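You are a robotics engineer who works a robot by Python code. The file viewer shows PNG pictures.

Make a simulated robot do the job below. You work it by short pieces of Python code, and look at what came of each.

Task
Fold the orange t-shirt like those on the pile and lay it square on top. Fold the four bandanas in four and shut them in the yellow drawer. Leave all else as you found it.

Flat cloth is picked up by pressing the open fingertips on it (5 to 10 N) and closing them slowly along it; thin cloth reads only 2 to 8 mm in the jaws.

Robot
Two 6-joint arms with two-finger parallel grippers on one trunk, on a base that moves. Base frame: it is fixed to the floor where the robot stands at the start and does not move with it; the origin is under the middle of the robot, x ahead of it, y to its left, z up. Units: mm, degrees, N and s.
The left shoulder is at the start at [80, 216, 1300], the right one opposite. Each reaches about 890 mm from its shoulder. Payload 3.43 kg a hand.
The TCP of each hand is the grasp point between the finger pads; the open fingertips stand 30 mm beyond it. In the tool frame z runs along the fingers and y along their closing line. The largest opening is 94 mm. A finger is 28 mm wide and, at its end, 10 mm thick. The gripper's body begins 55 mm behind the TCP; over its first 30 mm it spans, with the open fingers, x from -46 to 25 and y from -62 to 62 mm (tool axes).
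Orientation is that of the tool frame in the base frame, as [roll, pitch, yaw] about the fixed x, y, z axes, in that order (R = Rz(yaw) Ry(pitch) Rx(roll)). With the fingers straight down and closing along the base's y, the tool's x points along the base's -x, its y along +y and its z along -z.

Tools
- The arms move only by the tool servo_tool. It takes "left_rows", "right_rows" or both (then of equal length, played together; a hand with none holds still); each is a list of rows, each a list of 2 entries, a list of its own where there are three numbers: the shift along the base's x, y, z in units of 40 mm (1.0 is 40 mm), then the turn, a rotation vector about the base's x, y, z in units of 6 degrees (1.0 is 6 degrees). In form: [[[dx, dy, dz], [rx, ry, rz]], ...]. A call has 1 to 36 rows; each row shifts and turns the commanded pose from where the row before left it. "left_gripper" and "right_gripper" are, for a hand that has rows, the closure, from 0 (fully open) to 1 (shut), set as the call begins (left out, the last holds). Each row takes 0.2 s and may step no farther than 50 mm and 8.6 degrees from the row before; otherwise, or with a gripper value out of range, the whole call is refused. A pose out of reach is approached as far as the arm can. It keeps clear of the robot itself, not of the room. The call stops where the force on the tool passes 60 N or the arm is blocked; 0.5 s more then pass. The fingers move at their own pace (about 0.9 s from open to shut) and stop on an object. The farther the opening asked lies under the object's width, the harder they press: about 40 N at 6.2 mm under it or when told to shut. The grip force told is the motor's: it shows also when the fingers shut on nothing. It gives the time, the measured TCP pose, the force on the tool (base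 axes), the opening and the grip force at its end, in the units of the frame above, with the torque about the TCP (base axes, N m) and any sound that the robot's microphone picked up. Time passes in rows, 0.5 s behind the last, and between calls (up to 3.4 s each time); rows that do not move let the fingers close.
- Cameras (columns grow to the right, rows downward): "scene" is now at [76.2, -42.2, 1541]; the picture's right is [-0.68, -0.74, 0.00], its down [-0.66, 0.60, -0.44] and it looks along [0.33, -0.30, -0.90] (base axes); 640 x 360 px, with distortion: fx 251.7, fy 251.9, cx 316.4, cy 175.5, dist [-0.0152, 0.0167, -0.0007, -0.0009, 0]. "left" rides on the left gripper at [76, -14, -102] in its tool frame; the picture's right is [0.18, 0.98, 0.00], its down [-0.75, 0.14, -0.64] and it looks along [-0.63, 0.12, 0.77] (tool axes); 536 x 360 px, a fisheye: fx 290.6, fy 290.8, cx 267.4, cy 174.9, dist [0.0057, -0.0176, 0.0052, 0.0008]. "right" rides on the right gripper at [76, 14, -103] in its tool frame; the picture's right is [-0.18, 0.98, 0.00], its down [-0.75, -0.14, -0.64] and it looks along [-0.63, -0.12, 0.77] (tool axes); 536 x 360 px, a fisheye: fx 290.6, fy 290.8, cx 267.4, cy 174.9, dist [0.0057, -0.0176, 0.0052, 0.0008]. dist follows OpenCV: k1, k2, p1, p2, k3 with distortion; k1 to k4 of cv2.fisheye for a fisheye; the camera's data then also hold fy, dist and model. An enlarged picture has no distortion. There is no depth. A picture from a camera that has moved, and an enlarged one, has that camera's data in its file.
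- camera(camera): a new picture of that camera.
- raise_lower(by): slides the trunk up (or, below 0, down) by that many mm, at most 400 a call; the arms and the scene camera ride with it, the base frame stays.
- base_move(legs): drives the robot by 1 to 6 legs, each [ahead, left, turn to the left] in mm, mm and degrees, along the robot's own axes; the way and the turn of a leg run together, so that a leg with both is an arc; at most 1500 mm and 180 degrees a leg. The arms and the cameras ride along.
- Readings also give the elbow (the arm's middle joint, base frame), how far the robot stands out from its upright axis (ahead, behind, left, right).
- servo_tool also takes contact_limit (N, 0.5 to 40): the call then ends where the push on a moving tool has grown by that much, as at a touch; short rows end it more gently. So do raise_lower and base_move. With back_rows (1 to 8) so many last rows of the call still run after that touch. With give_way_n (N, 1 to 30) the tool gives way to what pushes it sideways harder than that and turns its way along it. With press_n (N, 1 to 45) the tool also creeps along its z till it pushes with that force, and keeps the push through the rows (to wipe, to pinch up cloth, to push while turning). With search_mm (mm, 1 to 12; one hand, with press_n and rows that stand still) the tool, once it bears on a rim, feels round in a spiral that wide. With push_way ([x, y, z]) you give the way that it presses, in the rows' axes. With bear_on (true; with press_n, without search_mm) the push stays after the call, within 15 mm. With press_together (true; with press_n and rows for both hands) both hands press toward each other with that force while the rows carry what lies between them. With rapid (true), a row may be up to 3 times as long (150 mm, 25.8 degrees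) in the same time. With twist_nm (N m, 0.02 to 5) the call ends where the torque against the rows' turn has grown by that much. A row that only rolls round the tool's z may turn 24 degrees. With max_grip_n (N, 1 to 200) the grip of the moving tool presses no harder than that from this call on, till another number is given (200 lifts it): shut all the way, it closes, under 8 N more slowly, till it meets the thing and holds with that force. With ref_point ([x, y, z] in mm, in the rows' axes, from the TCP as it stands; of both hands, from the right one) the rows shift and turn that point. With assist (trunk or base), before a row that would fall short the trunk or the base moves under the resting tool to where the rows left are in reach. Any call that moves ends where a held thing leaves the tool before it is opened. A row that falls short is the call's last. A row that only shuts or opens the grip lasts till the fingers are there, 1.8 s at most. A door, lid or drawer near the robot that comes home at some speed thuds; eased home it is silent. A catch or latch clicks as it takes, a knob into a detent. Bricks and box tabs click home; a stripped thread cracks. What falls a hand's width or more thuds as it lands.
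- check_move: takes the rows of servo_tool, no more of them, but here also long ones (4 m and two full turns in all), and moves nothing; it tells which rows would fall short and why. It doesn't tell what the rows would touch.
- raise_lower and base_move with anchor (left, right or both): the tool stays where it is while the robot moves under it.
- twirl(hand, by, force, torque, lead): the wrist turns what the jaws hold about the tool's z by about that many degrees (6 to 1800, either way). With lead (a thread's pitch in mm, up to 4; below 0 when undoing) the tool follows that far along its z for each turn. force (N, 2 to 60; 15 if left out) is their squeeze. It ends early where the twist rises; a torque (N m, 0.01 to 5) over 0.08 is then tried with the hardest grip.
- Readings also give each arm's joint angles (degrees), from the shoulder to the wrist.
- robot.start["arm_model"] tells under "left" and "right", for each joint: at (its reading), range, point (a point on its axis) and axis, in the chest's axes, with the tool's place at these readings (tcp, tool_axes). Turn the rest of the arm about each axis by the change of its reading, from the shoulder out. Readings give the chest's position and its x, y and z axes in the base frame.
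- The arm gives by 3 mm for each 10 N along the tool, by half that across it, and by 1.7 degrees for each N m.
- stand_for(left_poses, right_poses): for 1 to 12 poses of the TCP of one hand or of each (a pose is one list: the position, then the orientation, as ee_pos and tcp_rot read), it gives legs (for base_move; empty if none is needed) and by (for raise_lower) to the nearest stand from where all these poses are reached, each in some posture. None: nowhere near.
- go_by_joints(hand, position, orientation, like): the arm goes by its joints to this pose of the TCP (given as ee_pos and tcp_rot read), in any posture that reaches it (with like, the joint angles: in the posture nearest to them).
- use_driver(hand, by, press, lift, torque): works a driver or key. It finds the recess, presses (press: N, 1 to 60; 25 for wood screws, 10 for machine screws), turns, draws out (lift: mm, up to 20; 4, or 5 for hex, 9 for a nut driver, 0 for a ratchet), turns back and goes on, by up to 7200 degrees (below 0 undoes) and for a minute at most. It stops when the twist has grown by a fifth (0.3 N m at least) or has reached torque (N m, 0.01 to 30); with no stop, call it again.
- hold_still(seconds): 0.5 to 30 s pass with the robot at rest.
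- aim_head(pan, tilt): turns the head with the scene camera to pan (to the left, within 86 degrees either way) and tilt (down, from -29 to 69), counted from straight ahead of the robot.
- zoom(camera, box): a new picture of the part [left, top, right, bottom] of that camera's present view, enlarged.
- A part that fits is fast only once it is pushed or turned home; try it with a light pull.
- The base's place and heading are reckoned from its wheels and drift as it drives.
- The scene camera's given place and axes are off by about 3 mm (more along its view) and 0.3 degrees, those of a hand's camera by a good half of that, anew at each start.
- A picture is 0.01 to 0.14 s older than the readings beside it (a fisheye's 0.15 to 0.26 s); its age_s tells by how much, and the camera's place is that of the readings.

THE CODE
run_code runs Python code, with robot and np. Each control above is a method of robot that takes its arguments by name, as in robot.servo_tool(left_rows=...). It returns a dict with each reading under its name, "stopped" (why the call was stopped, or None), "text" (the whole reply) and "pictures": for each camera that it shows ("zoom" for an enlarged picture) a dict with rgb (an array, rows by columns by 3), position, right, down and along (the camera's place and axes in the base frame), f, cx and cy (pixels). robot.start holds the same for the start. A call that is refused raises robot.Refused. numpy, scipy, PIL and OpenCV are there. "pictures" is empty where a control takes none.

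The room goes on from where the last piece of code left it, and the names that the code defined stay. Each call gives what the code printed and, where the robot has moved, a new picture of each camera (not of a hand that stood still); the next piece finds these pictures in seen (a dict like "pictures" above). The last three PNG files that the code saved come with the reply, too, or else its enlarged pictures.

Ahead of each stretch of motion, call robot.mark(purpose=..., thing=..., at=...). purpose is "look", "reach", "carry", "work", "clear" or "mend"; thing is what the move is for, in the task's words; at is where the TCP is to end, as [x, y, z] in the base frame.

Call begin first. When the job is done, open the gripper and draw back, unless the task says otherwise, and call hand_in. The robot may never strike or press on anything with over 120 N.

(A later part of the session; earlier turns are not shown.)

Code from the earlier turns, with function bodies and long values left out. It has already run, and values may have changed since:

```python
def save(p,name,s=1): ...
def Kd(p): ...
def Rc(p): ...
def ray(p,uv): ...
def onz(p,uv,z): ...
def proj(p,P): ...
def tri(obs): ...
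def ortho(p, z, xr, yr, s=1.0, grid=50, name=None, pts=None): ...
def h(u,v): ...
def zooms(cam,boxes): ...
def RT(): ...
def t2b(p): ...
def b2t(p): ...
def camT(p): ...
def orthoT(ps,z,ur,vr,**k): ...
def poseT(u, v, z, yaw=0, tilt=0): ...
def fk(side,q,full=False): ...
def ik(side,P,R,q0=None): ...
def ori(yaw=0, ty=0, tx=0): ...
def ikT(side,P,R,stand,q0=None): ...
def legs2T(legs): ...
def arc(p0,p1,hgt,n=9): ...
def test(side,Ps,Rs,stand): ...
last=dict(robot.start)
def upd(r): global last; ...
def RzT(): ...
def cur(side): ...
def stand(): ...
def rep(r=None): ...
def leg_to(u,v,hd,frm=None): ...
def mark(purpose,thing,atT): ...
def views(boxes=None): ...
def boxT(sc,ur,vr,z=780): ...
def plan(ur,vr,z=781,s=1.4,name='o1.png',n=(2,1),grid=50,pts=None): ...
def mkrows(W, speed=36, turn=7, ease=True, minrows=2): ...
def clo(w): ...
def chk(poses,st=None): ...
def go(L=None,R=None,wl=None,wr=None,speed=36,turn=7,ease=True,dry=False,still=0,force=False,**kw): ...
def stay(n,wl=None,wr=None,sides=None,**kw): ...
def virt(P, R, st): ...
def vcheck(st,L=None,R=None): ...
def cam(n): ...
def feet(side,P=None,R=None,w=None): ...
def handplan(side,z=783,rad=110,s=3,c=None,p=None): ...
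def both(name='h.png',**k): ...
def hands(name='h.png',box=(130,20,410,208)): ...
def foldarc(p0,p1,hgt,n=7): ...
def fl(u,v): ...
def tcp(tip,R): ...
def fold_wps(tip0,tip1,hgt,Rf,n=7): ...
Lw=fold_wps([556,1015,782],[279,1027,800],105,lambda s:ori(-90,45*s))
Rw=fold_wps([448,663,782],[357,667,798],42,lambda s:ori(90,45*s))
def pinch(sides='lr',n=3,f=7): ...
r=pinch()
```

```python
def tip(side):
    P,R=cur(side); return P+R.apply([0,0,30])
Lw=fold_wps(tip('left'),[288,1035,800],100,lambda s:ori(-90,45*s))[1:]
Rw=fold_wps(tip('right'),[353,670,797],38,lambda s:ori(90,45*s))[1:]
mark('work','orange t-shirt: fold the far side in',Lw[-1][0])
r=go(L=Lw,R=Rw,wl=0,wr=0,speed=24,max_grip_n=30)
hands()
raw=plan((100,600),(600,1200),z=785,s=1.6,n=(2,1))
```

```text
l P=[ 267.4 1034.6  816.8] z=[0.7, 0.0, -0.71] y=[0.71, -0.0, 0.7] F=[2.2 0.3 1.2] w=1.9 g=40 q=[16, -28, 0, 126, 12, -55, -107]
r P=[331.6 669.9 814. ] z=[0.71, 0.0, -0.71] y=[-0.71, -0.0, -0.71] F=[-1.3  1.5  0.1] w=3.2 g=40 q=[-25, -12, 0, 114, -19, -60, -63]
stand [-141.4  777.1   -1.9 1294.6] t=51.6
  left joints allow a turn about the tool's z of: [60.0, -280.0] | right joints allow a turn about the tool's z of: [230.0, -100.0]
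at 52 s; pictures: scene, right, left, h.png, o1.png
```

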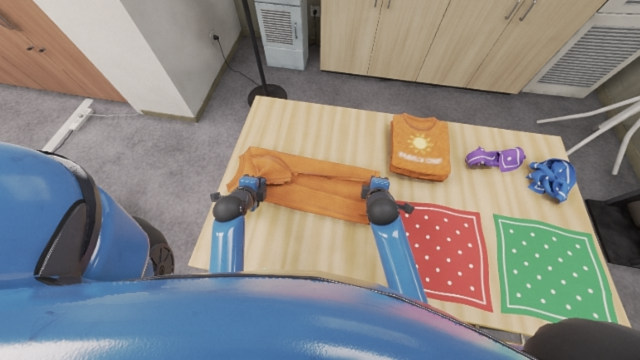

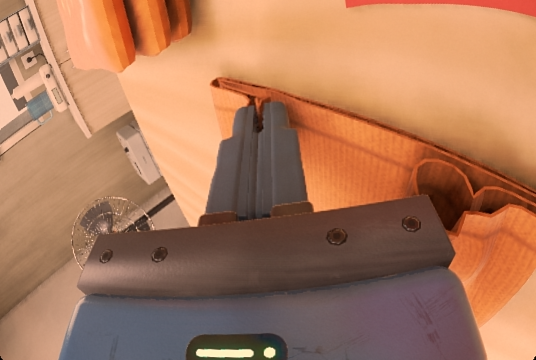

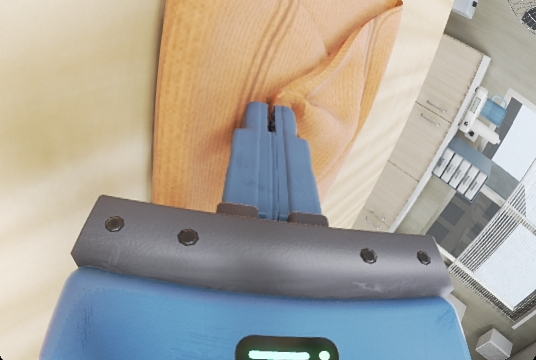

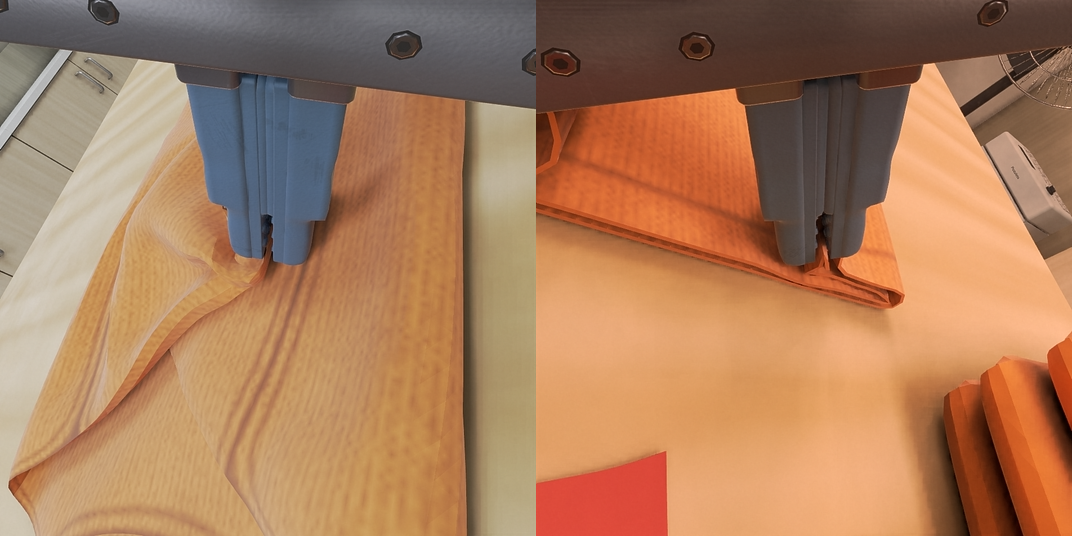

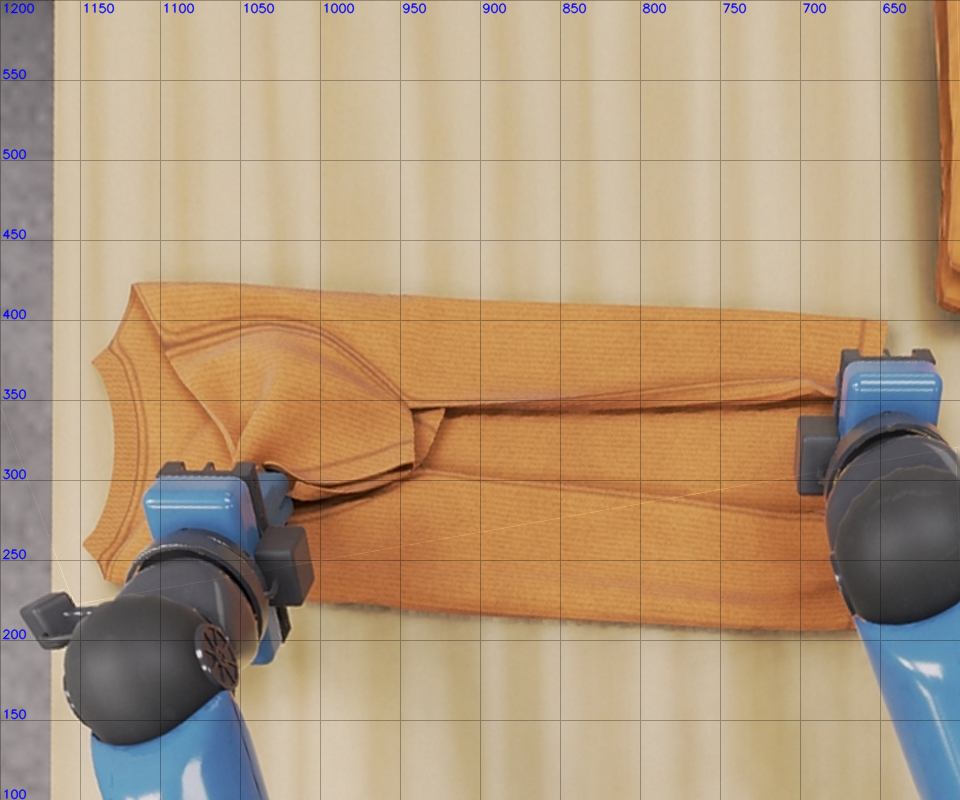

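```python
PL,RL=cur('left');PR,RR=cur('right')
r=go(L=[PL+[-9,0,5]],R=[PR+[-8,0,6]],speed=6,ease=False)
PL,RL=cur('left');PR,RR=cur('right')
mark('clear','orange t-shirt: let the far flap go',PL+[-45,0,70])
r=go(L=[PL+[-1,0,2],PL+[-20,0,18],PL+[-45,0,70]],R=[PR+[-1,0,2],PR+[-20,0,18],PR+[-45,0,70]],wl=18,wr=18,speed=10)
hands()
raw=plan((100,600),(600,1200),z=785,s=1.6,n=(2,1))
```

```text
l P=[ 258.  1035.1  821.7] z=[0.7, 0.0, -0.71] y=[0.71, -0.0, 0.7] F=[ 2.3 -0.4 -1.2] w=1.9 g=40 q=[17, -29, 0, 127, 12, -55, -108]
r P=[323.5 669.5 819.6] z=[0.71, 0.0, -0.71] y=[-0.71, -0.0, -0.71] F=[-1.5  1.4 -0.3] w=3.4 g=40 q=[-26, -13, 0, 116, -19, -61, -63]
stand [-141.5  777.1   -1.9 1294.5] t=52.5
  left joints allow a turn about the tool's z of: [60.0, -280.0] | right joints allow a turn about the tool's z of: [230.0, -110.0]
l P=[ 251.9 1035.1  828.5] z=[0.7, 0.0, -0.71] y=[0.71, -0.0, 0.7] F=[2.6 0.5 0.3] w=17.9 g=0 q=[17, -30, 0, 129, 13, -56, -108]
r P=[314.3 669.5 830. ] z=[0.7, 0.0, -0.71] y=[-0.71, -0.0, -0.7] F=[-0.7  0.7 -1.1] w=18.2 g=0 q=[-27, -14, 0, 118, -19, -63, -63]
stand [-141.1  777.2   -1.9 1294.6] t=53.5
  left hand out of reach, approached as far as the arm can: row 2 (row 2: the arm would meet the robot's body; short by 5.0 mm and 0.0 degrees) | left joints allow a turn about the tool's z of: [60.0, -280.0] | right joints allow a turn about the tool's z of: [230.0, -110.0]
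at 54 s; pictures: scene, right, left, h.png, o1.png
```

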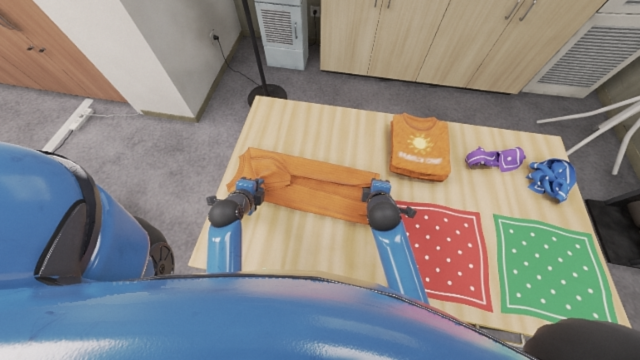

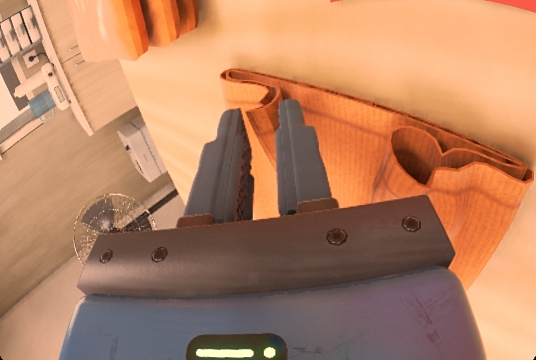

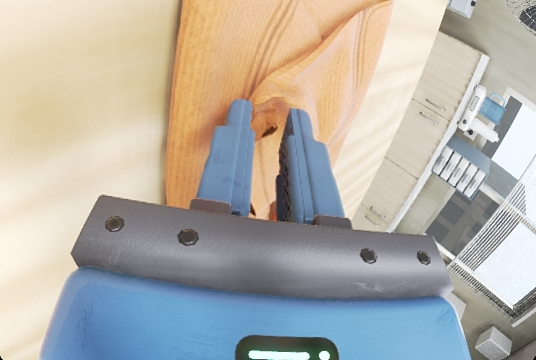

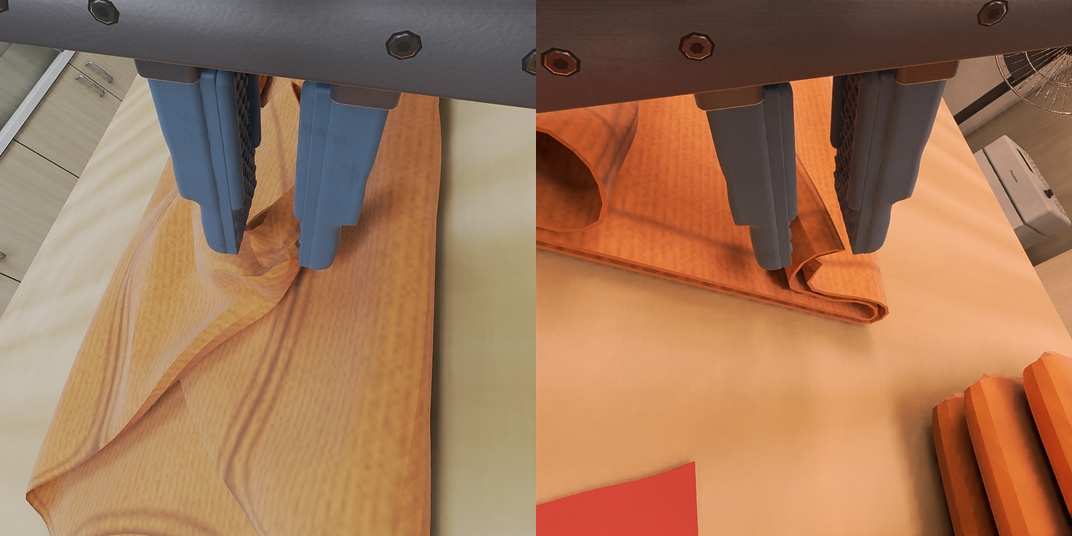

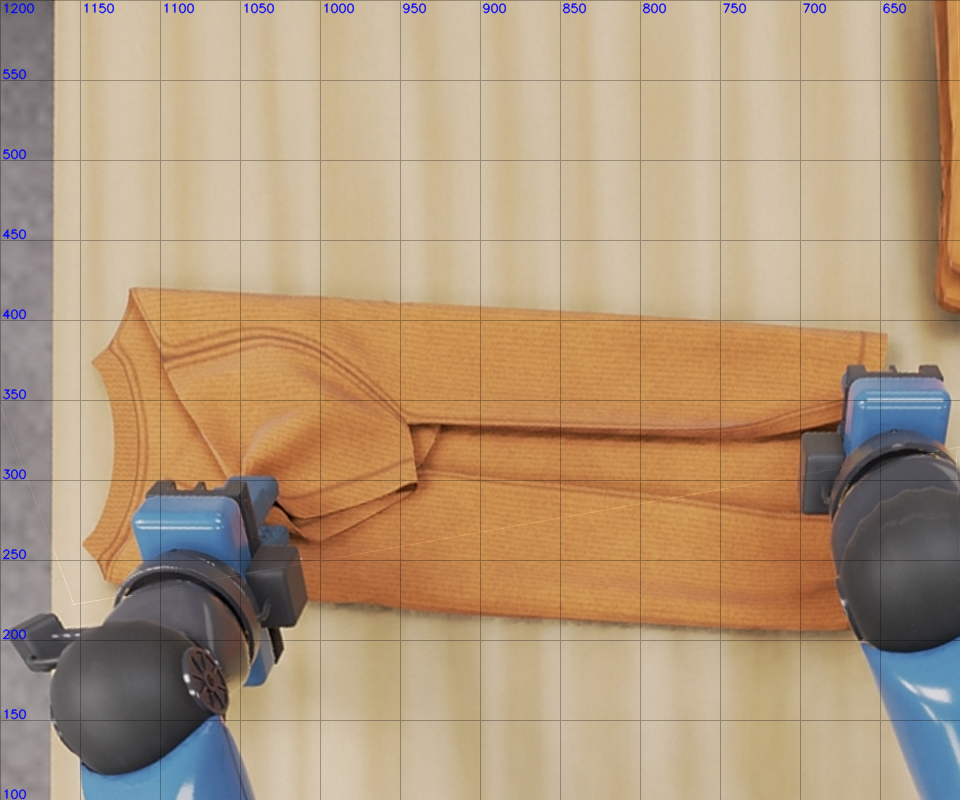

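```python
def go(L=None,R=None,wl=None,wr=None,speed=36,turn=7,ease=True,dry=False,still=0,force=False,**kw):
    W={}
    for sd,w in(('left',L),('right',R)):
        if w is None: continue
        c=cur(sd); ww=[c]
        for x in w:
            if x is None: ww.append(ww[-1])
            elif isinstance(x,tuple): ww.append((np.array(x[0],float),x[1]))
            else: ww.append((np.array(x,float),ww[-1][1]))
        W[sd]=ww
    rows,poses=mkrows(W,speed,turn,ease)
    for sd in rows: rows[sd]+= [[[0,0,0],[0,0,0]]]*still
    N=len(next(iter(rows.values())))
    crow=rows if N<=36 else mkrows(W,48,8.3,False)[0]
    ck=robot.check_move(**{sd+'_rows':crow[sd][:36] for sd in rows})['text']
    if dry or ('every row is in reach' not in ck and not force):
        print('N',N,'model',chk(poses)); print(ck)
        if not dry: raise RuntimeError('check failed, nothing moved')
        return poses
    k=int(np.ceil(N/36)); cuts=np.linspace(0,N,k+1).round().astype(int)
    for a,b in zip(cuts[:-1],cuts[1:]):
        args={sd+'_rows':rows[sd][a:b] for sd in rows}
        if wl is not None and 'left' in rows: args['left_gripper']=clo(wl)
        if wr is not None and 'right' in rows: args['right_gripper']=clo(wr)
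        r=upd(robot.servo_tool(**args,**kw))
        if r['stopped'] or 'out of reach' in r['text']: break
    rep(r); return r
def tw(t,R): return (tcp(t,R),R)
Lw=[tw([256,1035,804],ori(-90,28)),tw([228,1035,804],ori(-90,10)),tw([215,1035,850],ori(-90,0))]
Rw=[tw([318,670,803],ori(90,28)),tw([296,670,803],ori(90,10)),tw([285,670,850],ori(90,0))]
mark('clear','orange t-shirt: comb the far flap flat and lift off',Lw[-1][0])
try: r=go(L=Lw,R=Rw,speed=16)
except RuntimeError as e: print(e)
hands()
raw=plan((100,600),(600,1200),z=785,s=1.6,n=(2,1))
```

```text
N 10 model {'left': (np.float64(36.1), 10, 11, [11.0, -30.0, 0.0, 129.0, -0.0, -115.0, -109.0], [17.0, -12.0, 0.0, 132.0, 13.0, -56.0, -99.0]), 'right': (np.float64(33.9), 10, 11, [-27.0, -14.0, 0.0, 115.0, -19.0, -115.0, -73.0], [-19.0, 4.0, 0.0, 119.0, 0.0, -63.0, -63.0])}
left hand would fall short: row 8, 9, 10 (row 8: joint 5 at its end (1 is at the shoulder); short by 5.0 mm and 1.0 degrees; the last pose is in reach with the trunk moved by 50.0 mm; with assist the robot looks for a place from which the rows are in reach)
right hand would fall short: row 9, 10 (row 9: joint 5 at its end (1 is at the shoulder); short by 17.0 mm and 3.0 degrees; the last pose is in reach with the trunk moved by 50.0 mm; with assist the robot looks for a place from which the rows are in reach)
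check failed, nothing moved
at 54 s; pictures: scene, h.png, o1.png
```

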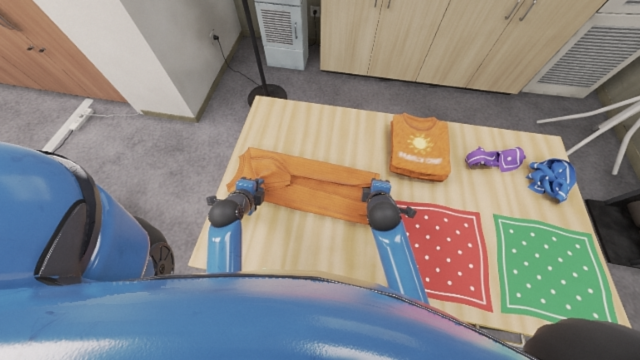

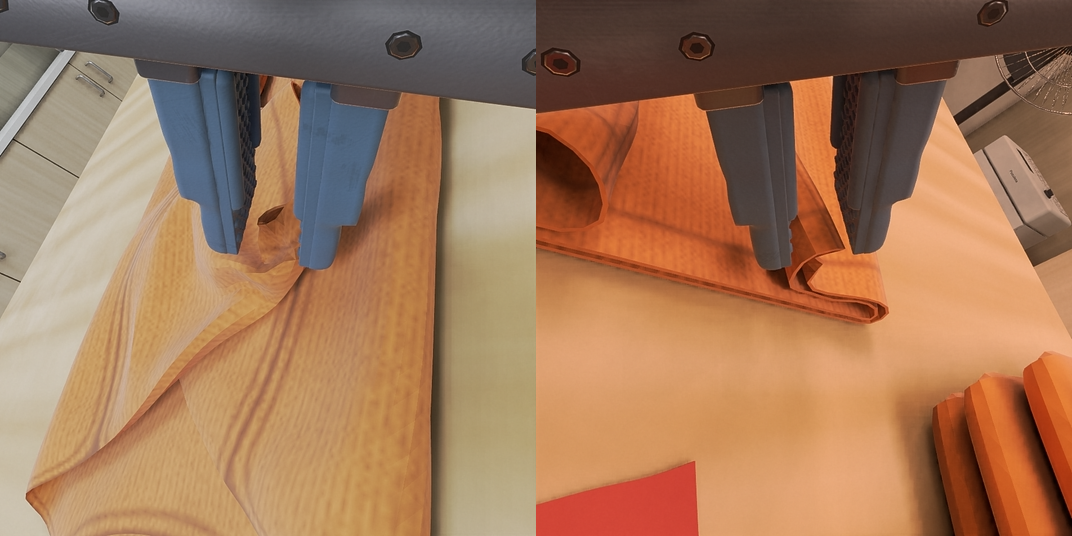

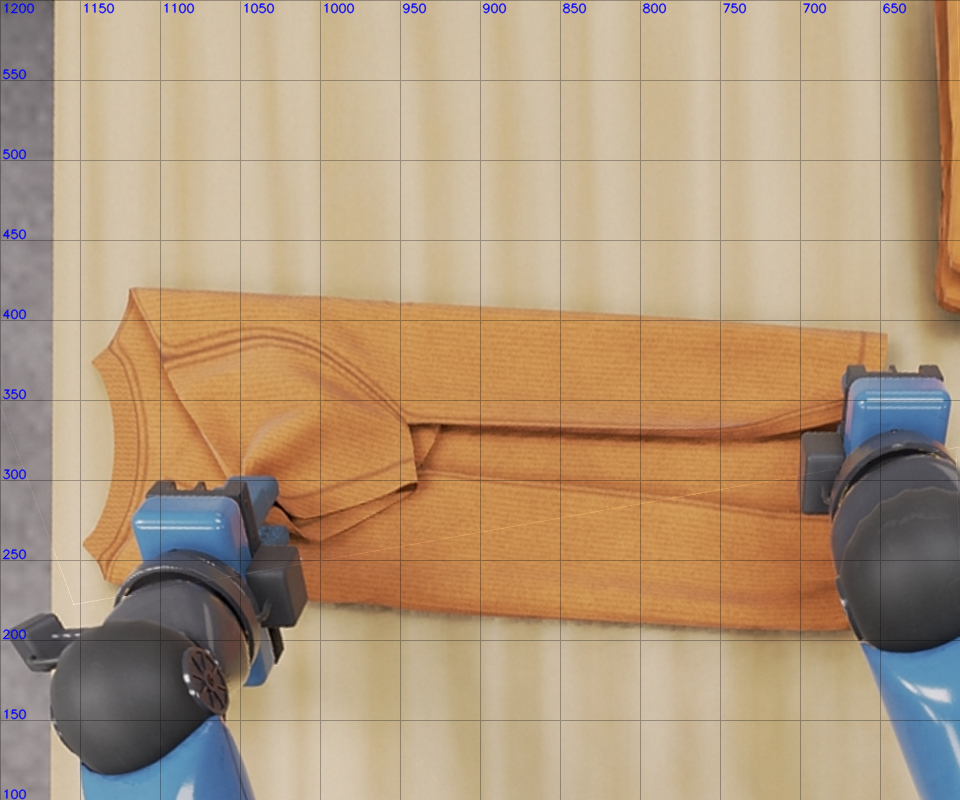

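```python
Lw=[tw([256,1035,804],ori(-90,28)),tw([226,1035,805],ori(-90,10))]
Rw=[tw([318,670,803],ori(90,28)),tw([296,670,804],ori(90,10))]
mark('clear','orange t-shirt: comb the far flap flat and lift off',[226,1035,915])
r=go(L=Lw,R=Rw,speed=16)
r=upd(robot.raise_lower(by=80)); rep(r)
hands()
raw=plan((100,600),(600,1200),z=785,s=1.6,n=(2,1))
```

```text
l P=[ 220.6 1035.1  835.3] z=[0.18, -0.0, -0.98] y=[0.98, 0.0, 0.18] F=[ 2.2 -1.1 -1.2] w=17.9 g=0 q=[13, -15, 0, 131, 2, -105, -100]
r P=[290.6 669.7 833.6] z=[0.18, -0.0, -0.98] y=[-0.98, -0.01, -0.18] F=[-1.1  0.7 -1.8] w=18.2 g=0 q=[-21, 0, 0, 115, -4, -106, -73]
stand [-141.4  777.1   -1.9 1294.6] t=55.7
  left joints allow a turn about the tool's z of: [70.0, -270.0] | right joints allow a turn about the tool's z of: [240.0, -100.0]
l P=[ 220.1 1035.1  914.6] z=[0.18, -0.0, -0.98] y=[0.98, 0.0, 0.18] F=[-0.3  0.1  0.5] w=17.9 g=0 q=[13, -16, 0, 130, 2, -105, -100]
r P=[290.6 669.6 912.7] z=[0.18, -0.0, -0.98] y=[-0.98, -0.01, -0.18] F=[-0.6  0.5 -1.2] w=18.2 g=0 q=[-21, 0, 0, 115, -4, -106, -72]
stand [-141.2  777.    -1.9 1374.5] t=57.2
at 57 s; pictures: scene, right, left, h.png, o1.png
```

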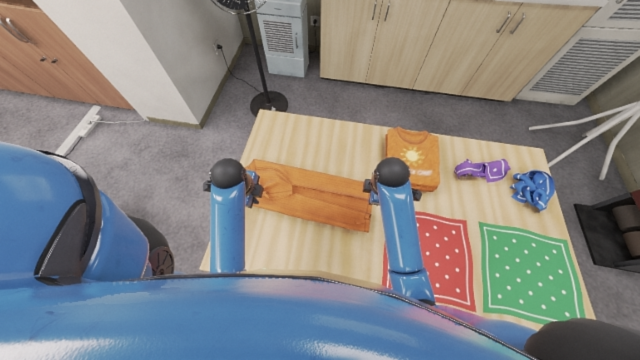

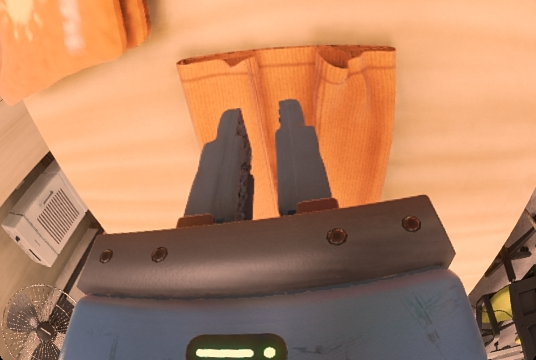

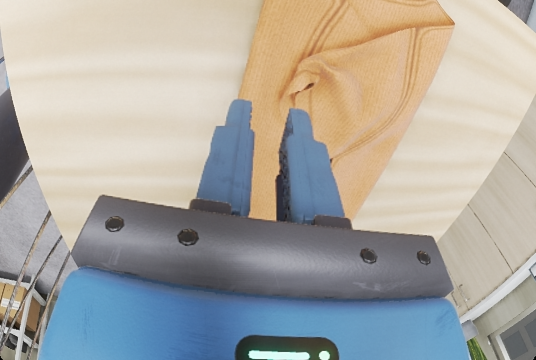

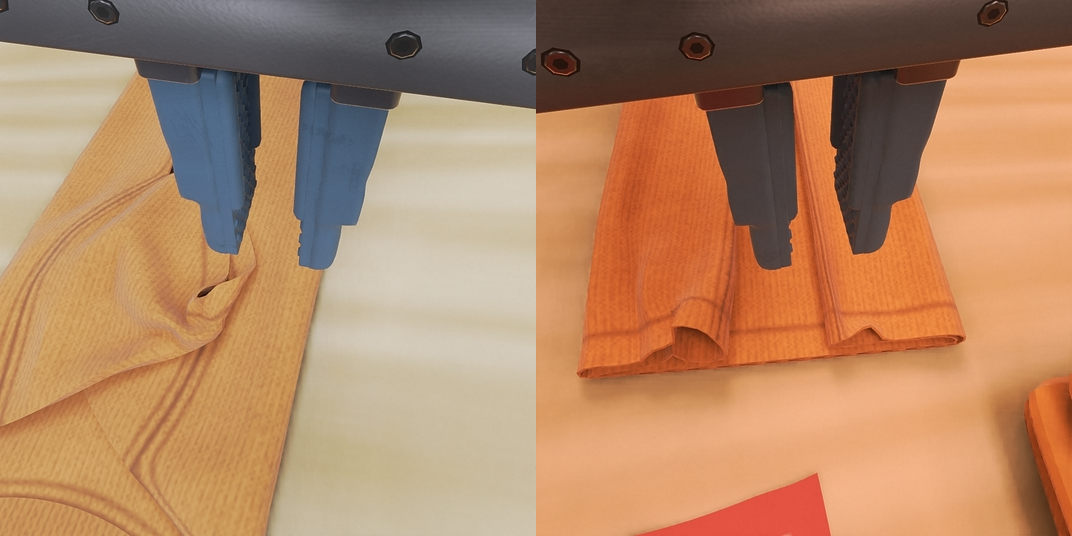

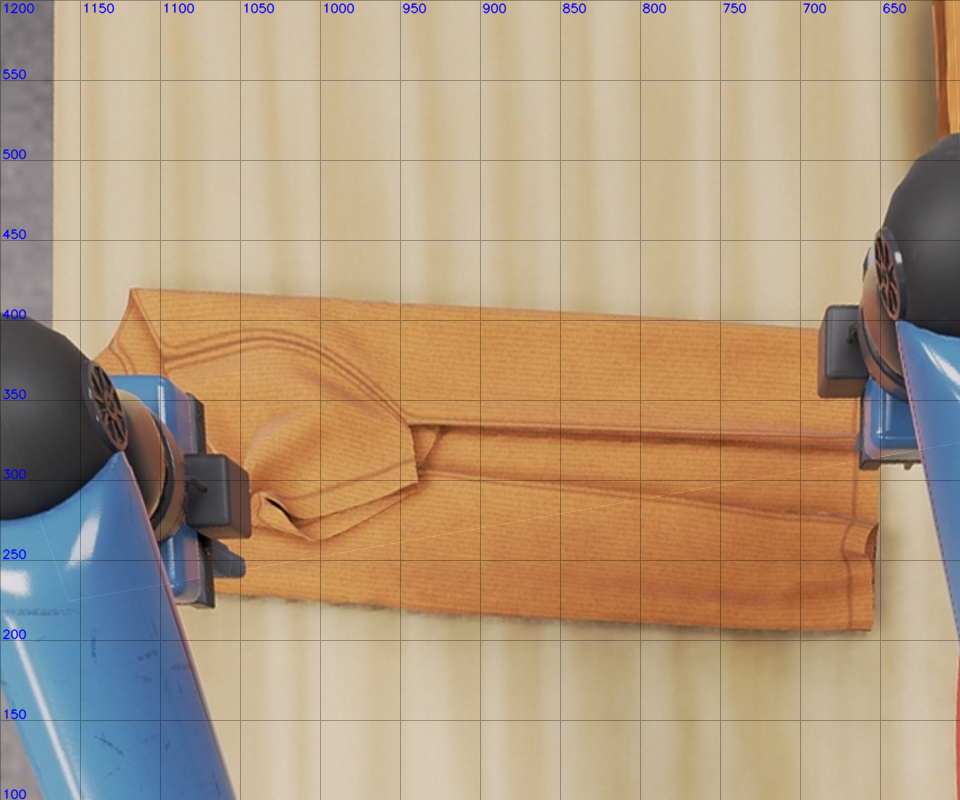

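```python
def strip_pose(a):
    f=a/93.2
    c=np.array([312+(197-312)*np.clip(f*1.1,0,1),895+(830-895)*np.clip((f-.35)/.65,0,1)]); ang=np.radians(86.8+a)
    return c,np.array([np.cos(ang),np.sin(ang)])
def rotw(s,yaw0,z):
    out=[]
    for a in np.linspace(0,93.2,9):
        c,d=strip_pose(a); p=c+d*(s-245); out.append((np.array([p[0],p[1],z]),ori(yaw0+a)))
    return out
Lr=rotw(340,-135,815); Rr=rotw(100,0,812)
print([p.round().tolist() for p,_ in Lr],[p.round().tolist() for p,_ in Rr])
st=(-200,830,0,1375)
print(vcheck(st,L=Lr,R=Rr))
# hem pinch and fold
Lh=[(np.array([150,870,880.]),ori(-60,10)),(np.array([425,892,812.]),ori(-90))]; Rh=[(np.array([380,780,870.]),ori(90)),(np.array([425,768,812.]),ori(90))]
Lf=fold_wps([425,892,782],[15,892,805],160,lambda s:ori(-90,35*s)); Rf=fold_wps([425,768,782],[15,768,805],160,lambda s:ori(90,35*s))
print(vcheck(st,L=Lh+Lf[1:],R=Rh+Rf[1:]))
for u in(-240,-280,-320):
  for zc in (1300,1375): print(u,zc,vcheck((u,830,0,zc),L=Lh+Lf[1:],R=Rh+Rf[1:])[:330])
```

```text
[[317.0, 990.0, 815.0], [282.0, 989.0, 815.0], [248.0, 984.0, 815.0], [215.0, 973.0, 815.0], [183.0, 949.0, 815.0], [155.0, 922.0, 815.0], [130.0, 893.0, 815.0], [108.0, 862.0, 815.0], [102.0, 830.0, 815.0]] [[304.0, 750.0, 812.0], [317.0, 752.0, 812.0], [330.0, 759.0, 812.0], [341.0, 769.0, 812.0], [348.0, 775.0, 812.0], [352.0, 784.0, 812.0], [350.0, 798.0, 812.0], [343.0, 813.0, 812.0], [342.0, 830.0, 812.0]]
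every row is in reach
left hand would fall short: row 7, 8 (row 7: the arm would meet the robot's body; short by 33.0 mm and 2.0 degrees; no clear posture reaches the last pose from here; it does with the base -100.0 mm ahead and 0.0 to the left; it does with the tool turned by [9.0, 29.0, 0.0] degrees about the base axes; with assist the robot looks for a place from which the rows are in reach)
right hand would fall short: row 7, 8 (row 7: the arm would meet the robot's body; short by 33.0 mm and 2.0 degrees; no clear posture reaches the last pose from here; it does with the base 0.0 mm ahead and 100.0 to the left; it does with the tool turned by [9.0, 29.0, 0.0] degrees about the base axes; with assist the robot looks for a place from which the rows are in reach)
-240 1300 left hand would fall short: row 4, 5, 6, 7, 8 (row 4: joint 5 at its end (1 is at the shoulder); short by 15.0 mm and 0.0 degrees; no clear posture reaches the last pose from here; it does with the base -100.0 mm ahead and 0.0 to the left; it does with the tool turned by [4.0, 14.0, 0.0] degrees about the base axes; with assist 
-240 1375 left hand would fall short: row 2, 8 (row 2: the arm is stretched; short by 20.0 mm and 2.0 degrees; no clear posture reaches the last pose from here; it does with the base -100.0 mm ahead and 0.0 to the left; it does with the tool turned by [4.0, 14.0, 0.0] degrees about the base axes; with assist the robot looks for a place fr
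-280 1300 left hand would fall short: row 2, 5, 6 (row 2: the arm is stretched; short by 19.0 mm and 2.0 degrees; another posture of the arm reaches the last pose; with assist the robot looks for a place from which the rows are in reach)
right hand would fall short: row 2, 5, 6 (row 2: the arm is stretched; short by 23.0 mm and 0.0 degree
-280 1375 left hand would fall short: row 2, 3 (row 2: the arm is stretched; short by 52.0 mm and 5.0 degrees; another posture of the arm reaches the last pose; with assist the robot looks for a place from which the rows are in reach)
right hand would fall short: row 2, 3 (row 2: the arm is stretched; short by 61.0 mm and 0.0 degrees; ano
-320 1300 left hand would fall short: row 2, 3, 5, 6 (row 2: the arm is stretched; short by 53.0 mm and 5.0 degrees; another posture of the arm reaches the last pose; with assist the robot looks for a place from which the rows are in reach)
right hand would fall short: row 2, 3, 5, 6 (row 2: the arm is stretched; short by 69.0 mm and 0.0 
-320 1375 left hand would fall short: row 2, 3 (row 2: the arm is stretched; short by 85.0 mm and 9.0 degrees; another posture of the arm reaches the last pose; with assist the robot looks for a place from which the rows are in reach)
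right hand would fall short: row 1, 2, 3 (row 1: the arm is stretched; short by 22.0 mm and 1.0 degrees;
at 57 s; pictures: scene
```

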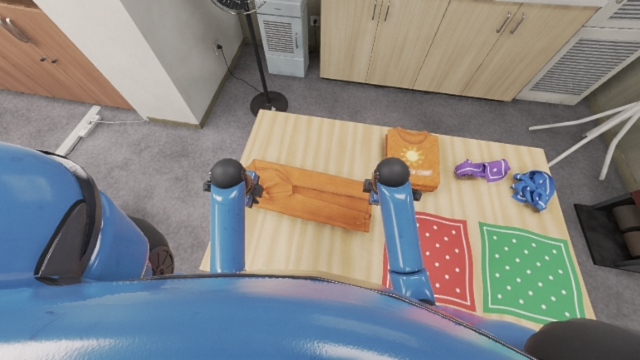

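```python
mark('reach','orange t-shirt: fingertips on the strip to turn it',Lr[0][0])
r=upd(robot.base_move(legs=[leg_to(-200,830,0)])); rep(r)
r=go(L=[(Lr[0][0]+[0,0,35],Lr[0][1]),(Lr[0][0]+[0,0,8],Lr[0][1])],R=[(Rr[0][0]+[0,0,35],Rr[0][1]),(Rr[0][0]+[0,0,6],Rr[0][1])],wl=50,wr=50,speed=28,turn=8)
raw=plan((100,600),(600,1200),z=785,s=1.6,n=(2,1))
both()
```

```text
l P=[ 153.2 1100.8  914.6] z=[0.17, 0.01, -0.98] y=[0.98, 0.03, 0.17] F=[-0.5  0.3 -0.7] w=17.9 g=0 q=[13, -15, 0, 130, 2, -105, -100]
r P=[235.  737.8 913.2] z=[0.18, 0.01, -0.98] y=[-0.98, -0.04, -0.18] F=[-0.7  2.5  0.1] w=18.2 g=0 q=[-21, 0, 0, 115, -3, -106, -73]
stand [-200.   831.    -0.  1374.5] t=59.0
l P=[316.7 990.  823.3] z=[0.0, -0.0, -1.0] y=[0.71, -0.71, 0.0] F=[ 0.2 -1.1 -1.3] w=49.9 g=0 q=[-7, 13, 0, 83, 0, -96, -128]
r P=[304.6 749.4 818.1] z=[0.0, -0.0, -1.0] y=[-0.0, 1.0, -0.0] F=[ 0.8 -0.5  0.1] w=50.2 g=0 q=[-18, 14, 0, 81, 0, -95, 18]
stand [-199.5  830.5   -0.  1374.5] t=62.7
  left joints allow a turn about the tool's z of: [40.0, -300.0] | right joints allow a turn about the tool's z of: [150.0, -190.0]
at 63 s; pictures: scene, right, left, o1.png, _t.png, h.png
```

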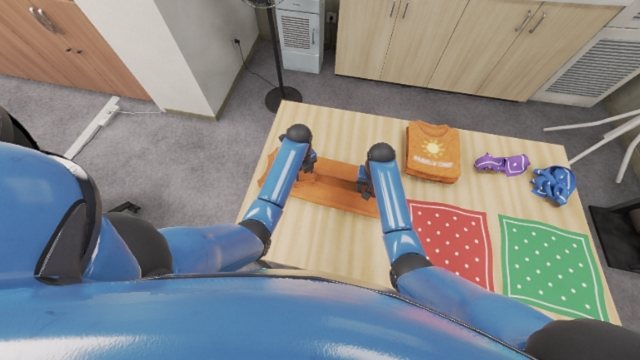

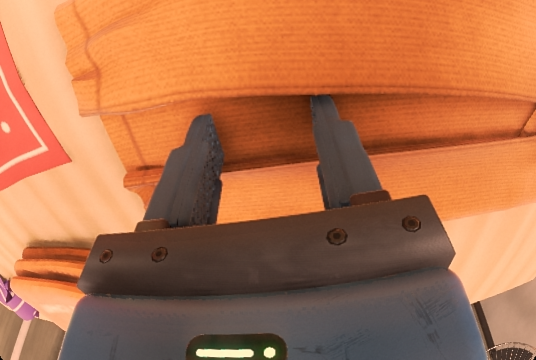

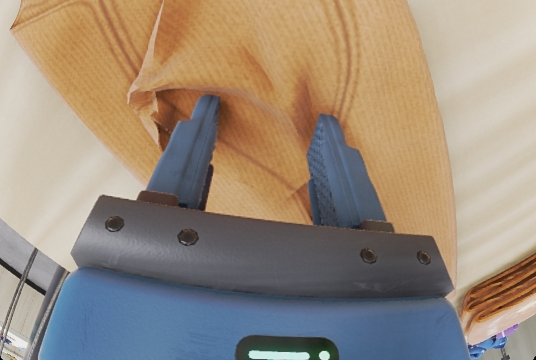

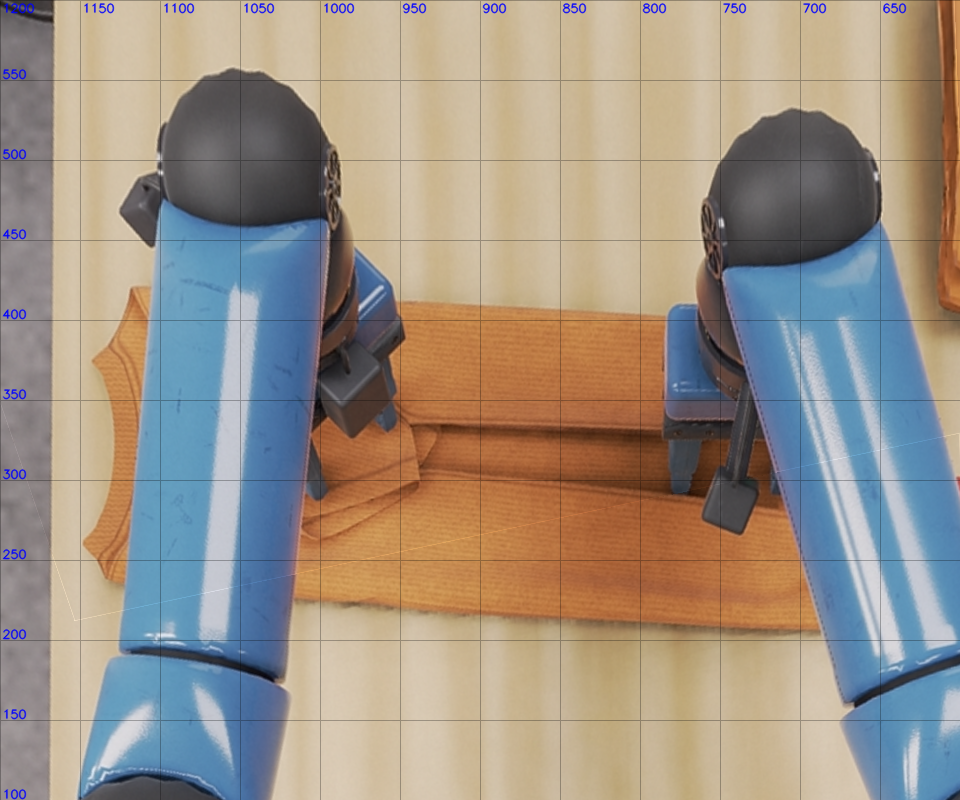

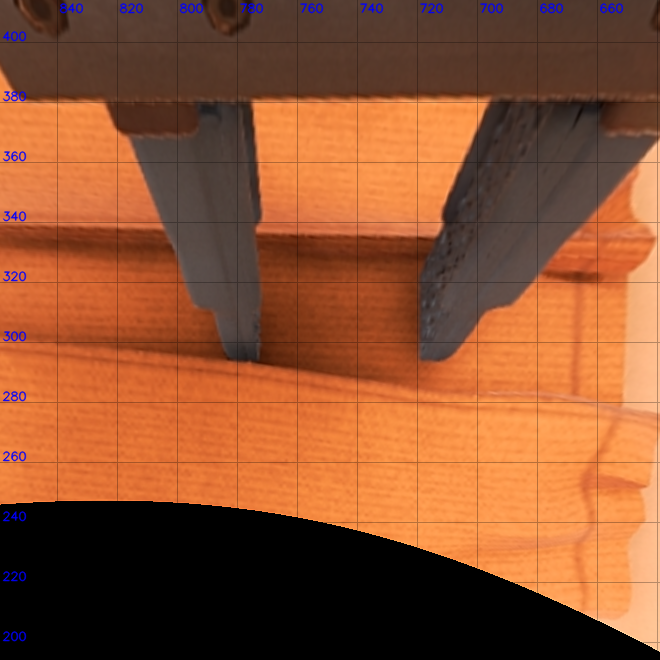

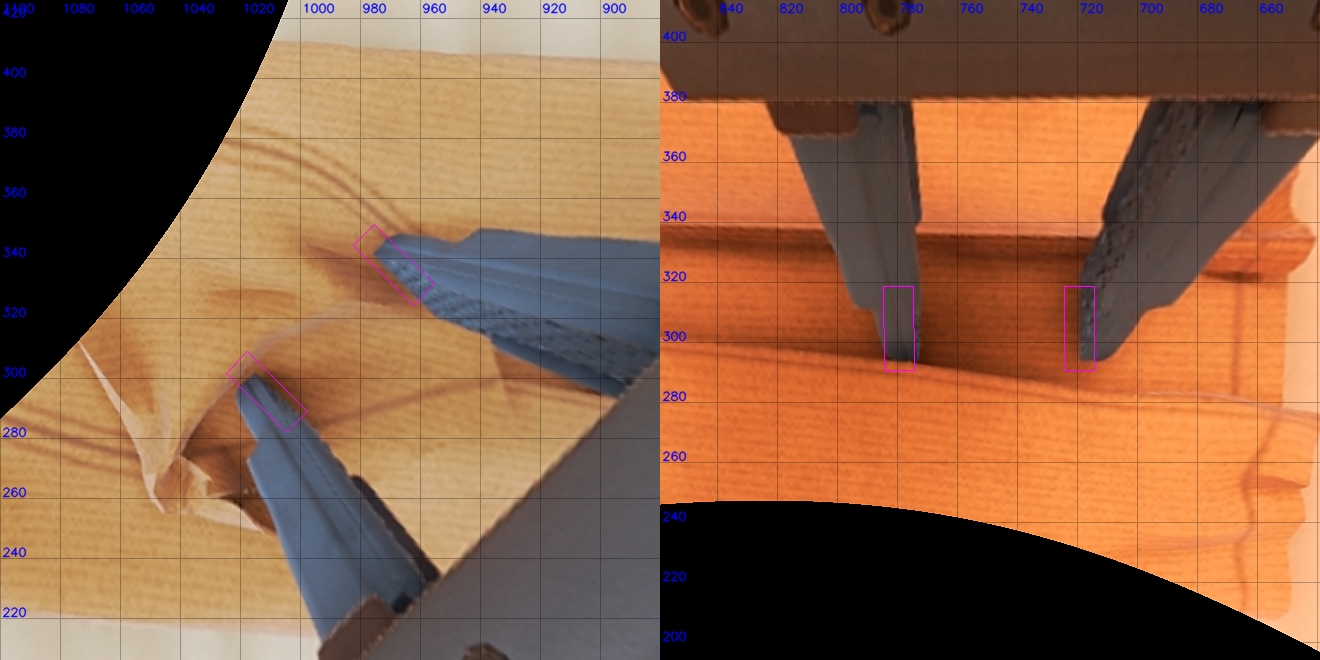

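```python
mark('work','orange t-shirt: turn the strip on the table',Lr[-1][0])
r=stay(4,sides='lr',press_n=5)
zl_,zr_=cur('left')[0][2],cur('right')[0][2]
r=go(L=rotw(340,-135,zl_)[1:],R=rotw(100,0,zr_)[1:],speed=20,turn=5,press_n=5)
raw=plan((-100,600),(600,1200),z=785,s=1.4,n=(2,1))
```

```text
l P=[316.9 990.  816.3] z=[0.0, 0.0, -1.0] y=[0.71, -0.71, 0.0] F=[-0.1  0.2  4.1] w=49.8 g=0 q=[-7, 14, 0, 81, 0, -95, -128]
r P=[304.  750.1 812.5] z=[0.0, -0.0, -1.0] y=[-0.0, 1.0, -0.0] F=[-0.6 -1.2  6.8] w=50.2 g=0 q=[-18, 14, 0, 79, 0, -94, 18]
stand [-200.6  830.4   -0.  1374.7] t=63.9
  left joints allow a turn about the tool's z of: [40.0, -300.0] | right joints allow a turn about the tool's z of: [150.0, -190.0]
l P=[101.9 830.3 815.9] z=[0.0, -0.0, -1.0] y=[0.67, 0.74, 0.0] F=[-1.6  3.6  4.1] w=49.8 g=0 q=[-44, -8, 0, 106, 0, -98, 2]
r P=[342.2 829.2 812.6] z=[0.0, -0.0, -1.0] y=[-1.0, -0.05, -0.0] F=[-0.5 -0.1  6.1] w=50.2 g=0 q=[-25, 26, 0, 62, 0, -88, -68]
stand [-200.6  830.4   -0.  1374.5] t=68.4
  left joints allow a turn about the tool's z of: [170.0, -170.0] | right joints allow a turn about the tool's z of: [240.0, -100.0]
at 68 s; pictures: scene, right, left, o1.png
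```

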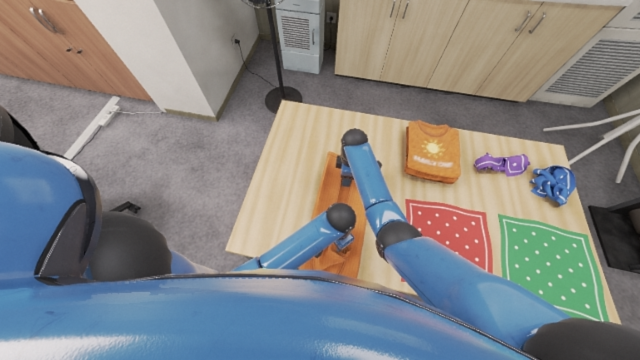

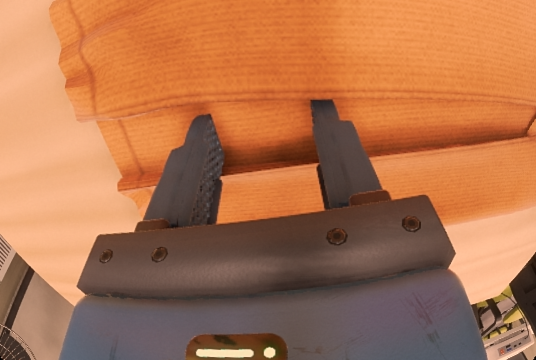

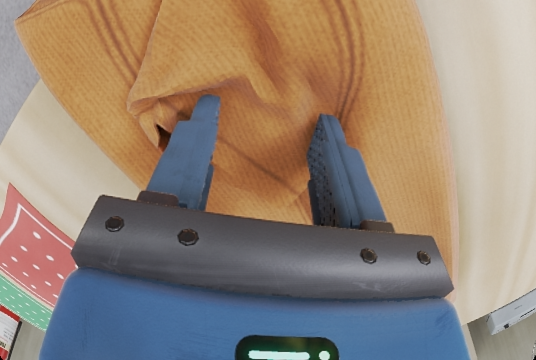

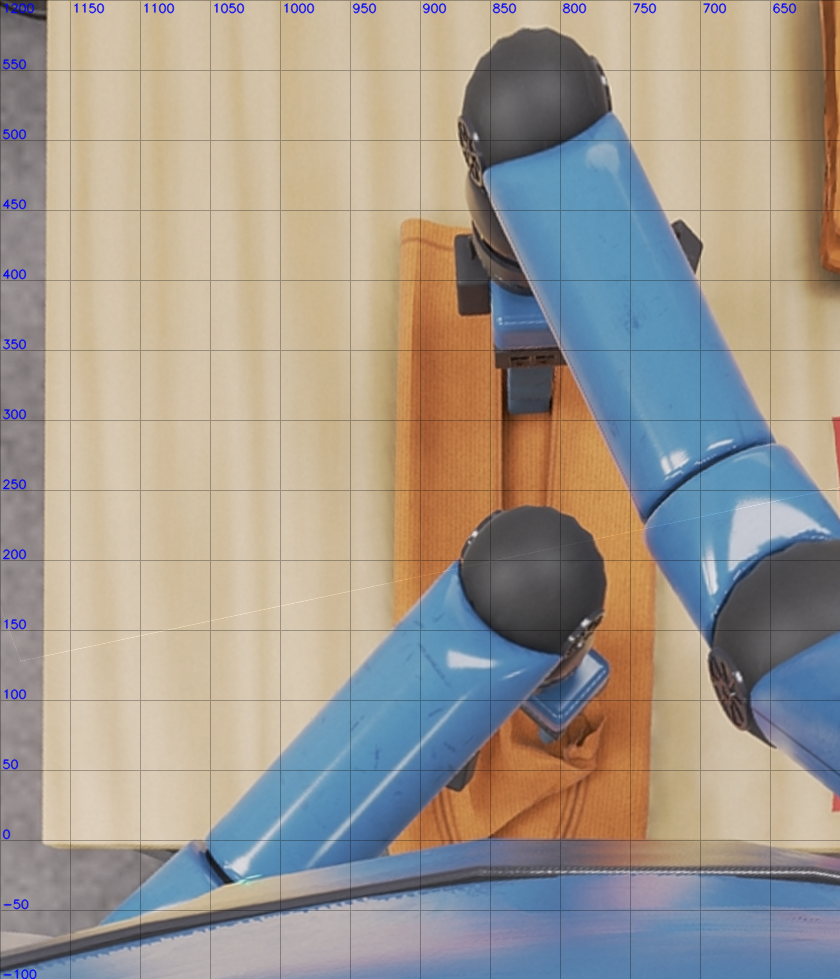

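```python
mark('reach','orange t-shirt: hem',[422,886,832])
r=go(L=[([106,835,848],ori(-43)),([230,900,865],ori(-68)),([422,886,834],ori(-90))],R=[([345,826,845],ori(92)),([385,775,850],ori(90)),([422,762,834],ori(90))],wl=32,wr=32,speed=30)
both()
raw=plan((-100,600),(600,1200),z=785,s=1.4,n=(2,1))
```

```text
l P=[421.5 886.4 831.7] z=[-0.01, 0.0, -1.0] y=[1.0, -0.0, -0.01] F=[ 1.  -0.3 -0.9] w=31.8 g=0 q=[-16, 39, 0, 44, 0, -83, -74]
r P=[421.8 763.1 832.1] z=[-0.0, -0.0, -1.0] y=[-1.0, -0.0, 0.0] F=[-0.3  0.1  0.7] w=32.2 g=0 q=[-15, 38, 0, 46, 0, -84, -75]
stand [-199.6  830.5   -0.  1374.5] t=71.8
  left joints allow a turn about the tool's z of: [90.0, -240.0] | right joints allow a turn about the tool's z of: [240.0, -90.0]
at 72 s; pictures: scene, right, left, _t.png, h.png, o1.png
```

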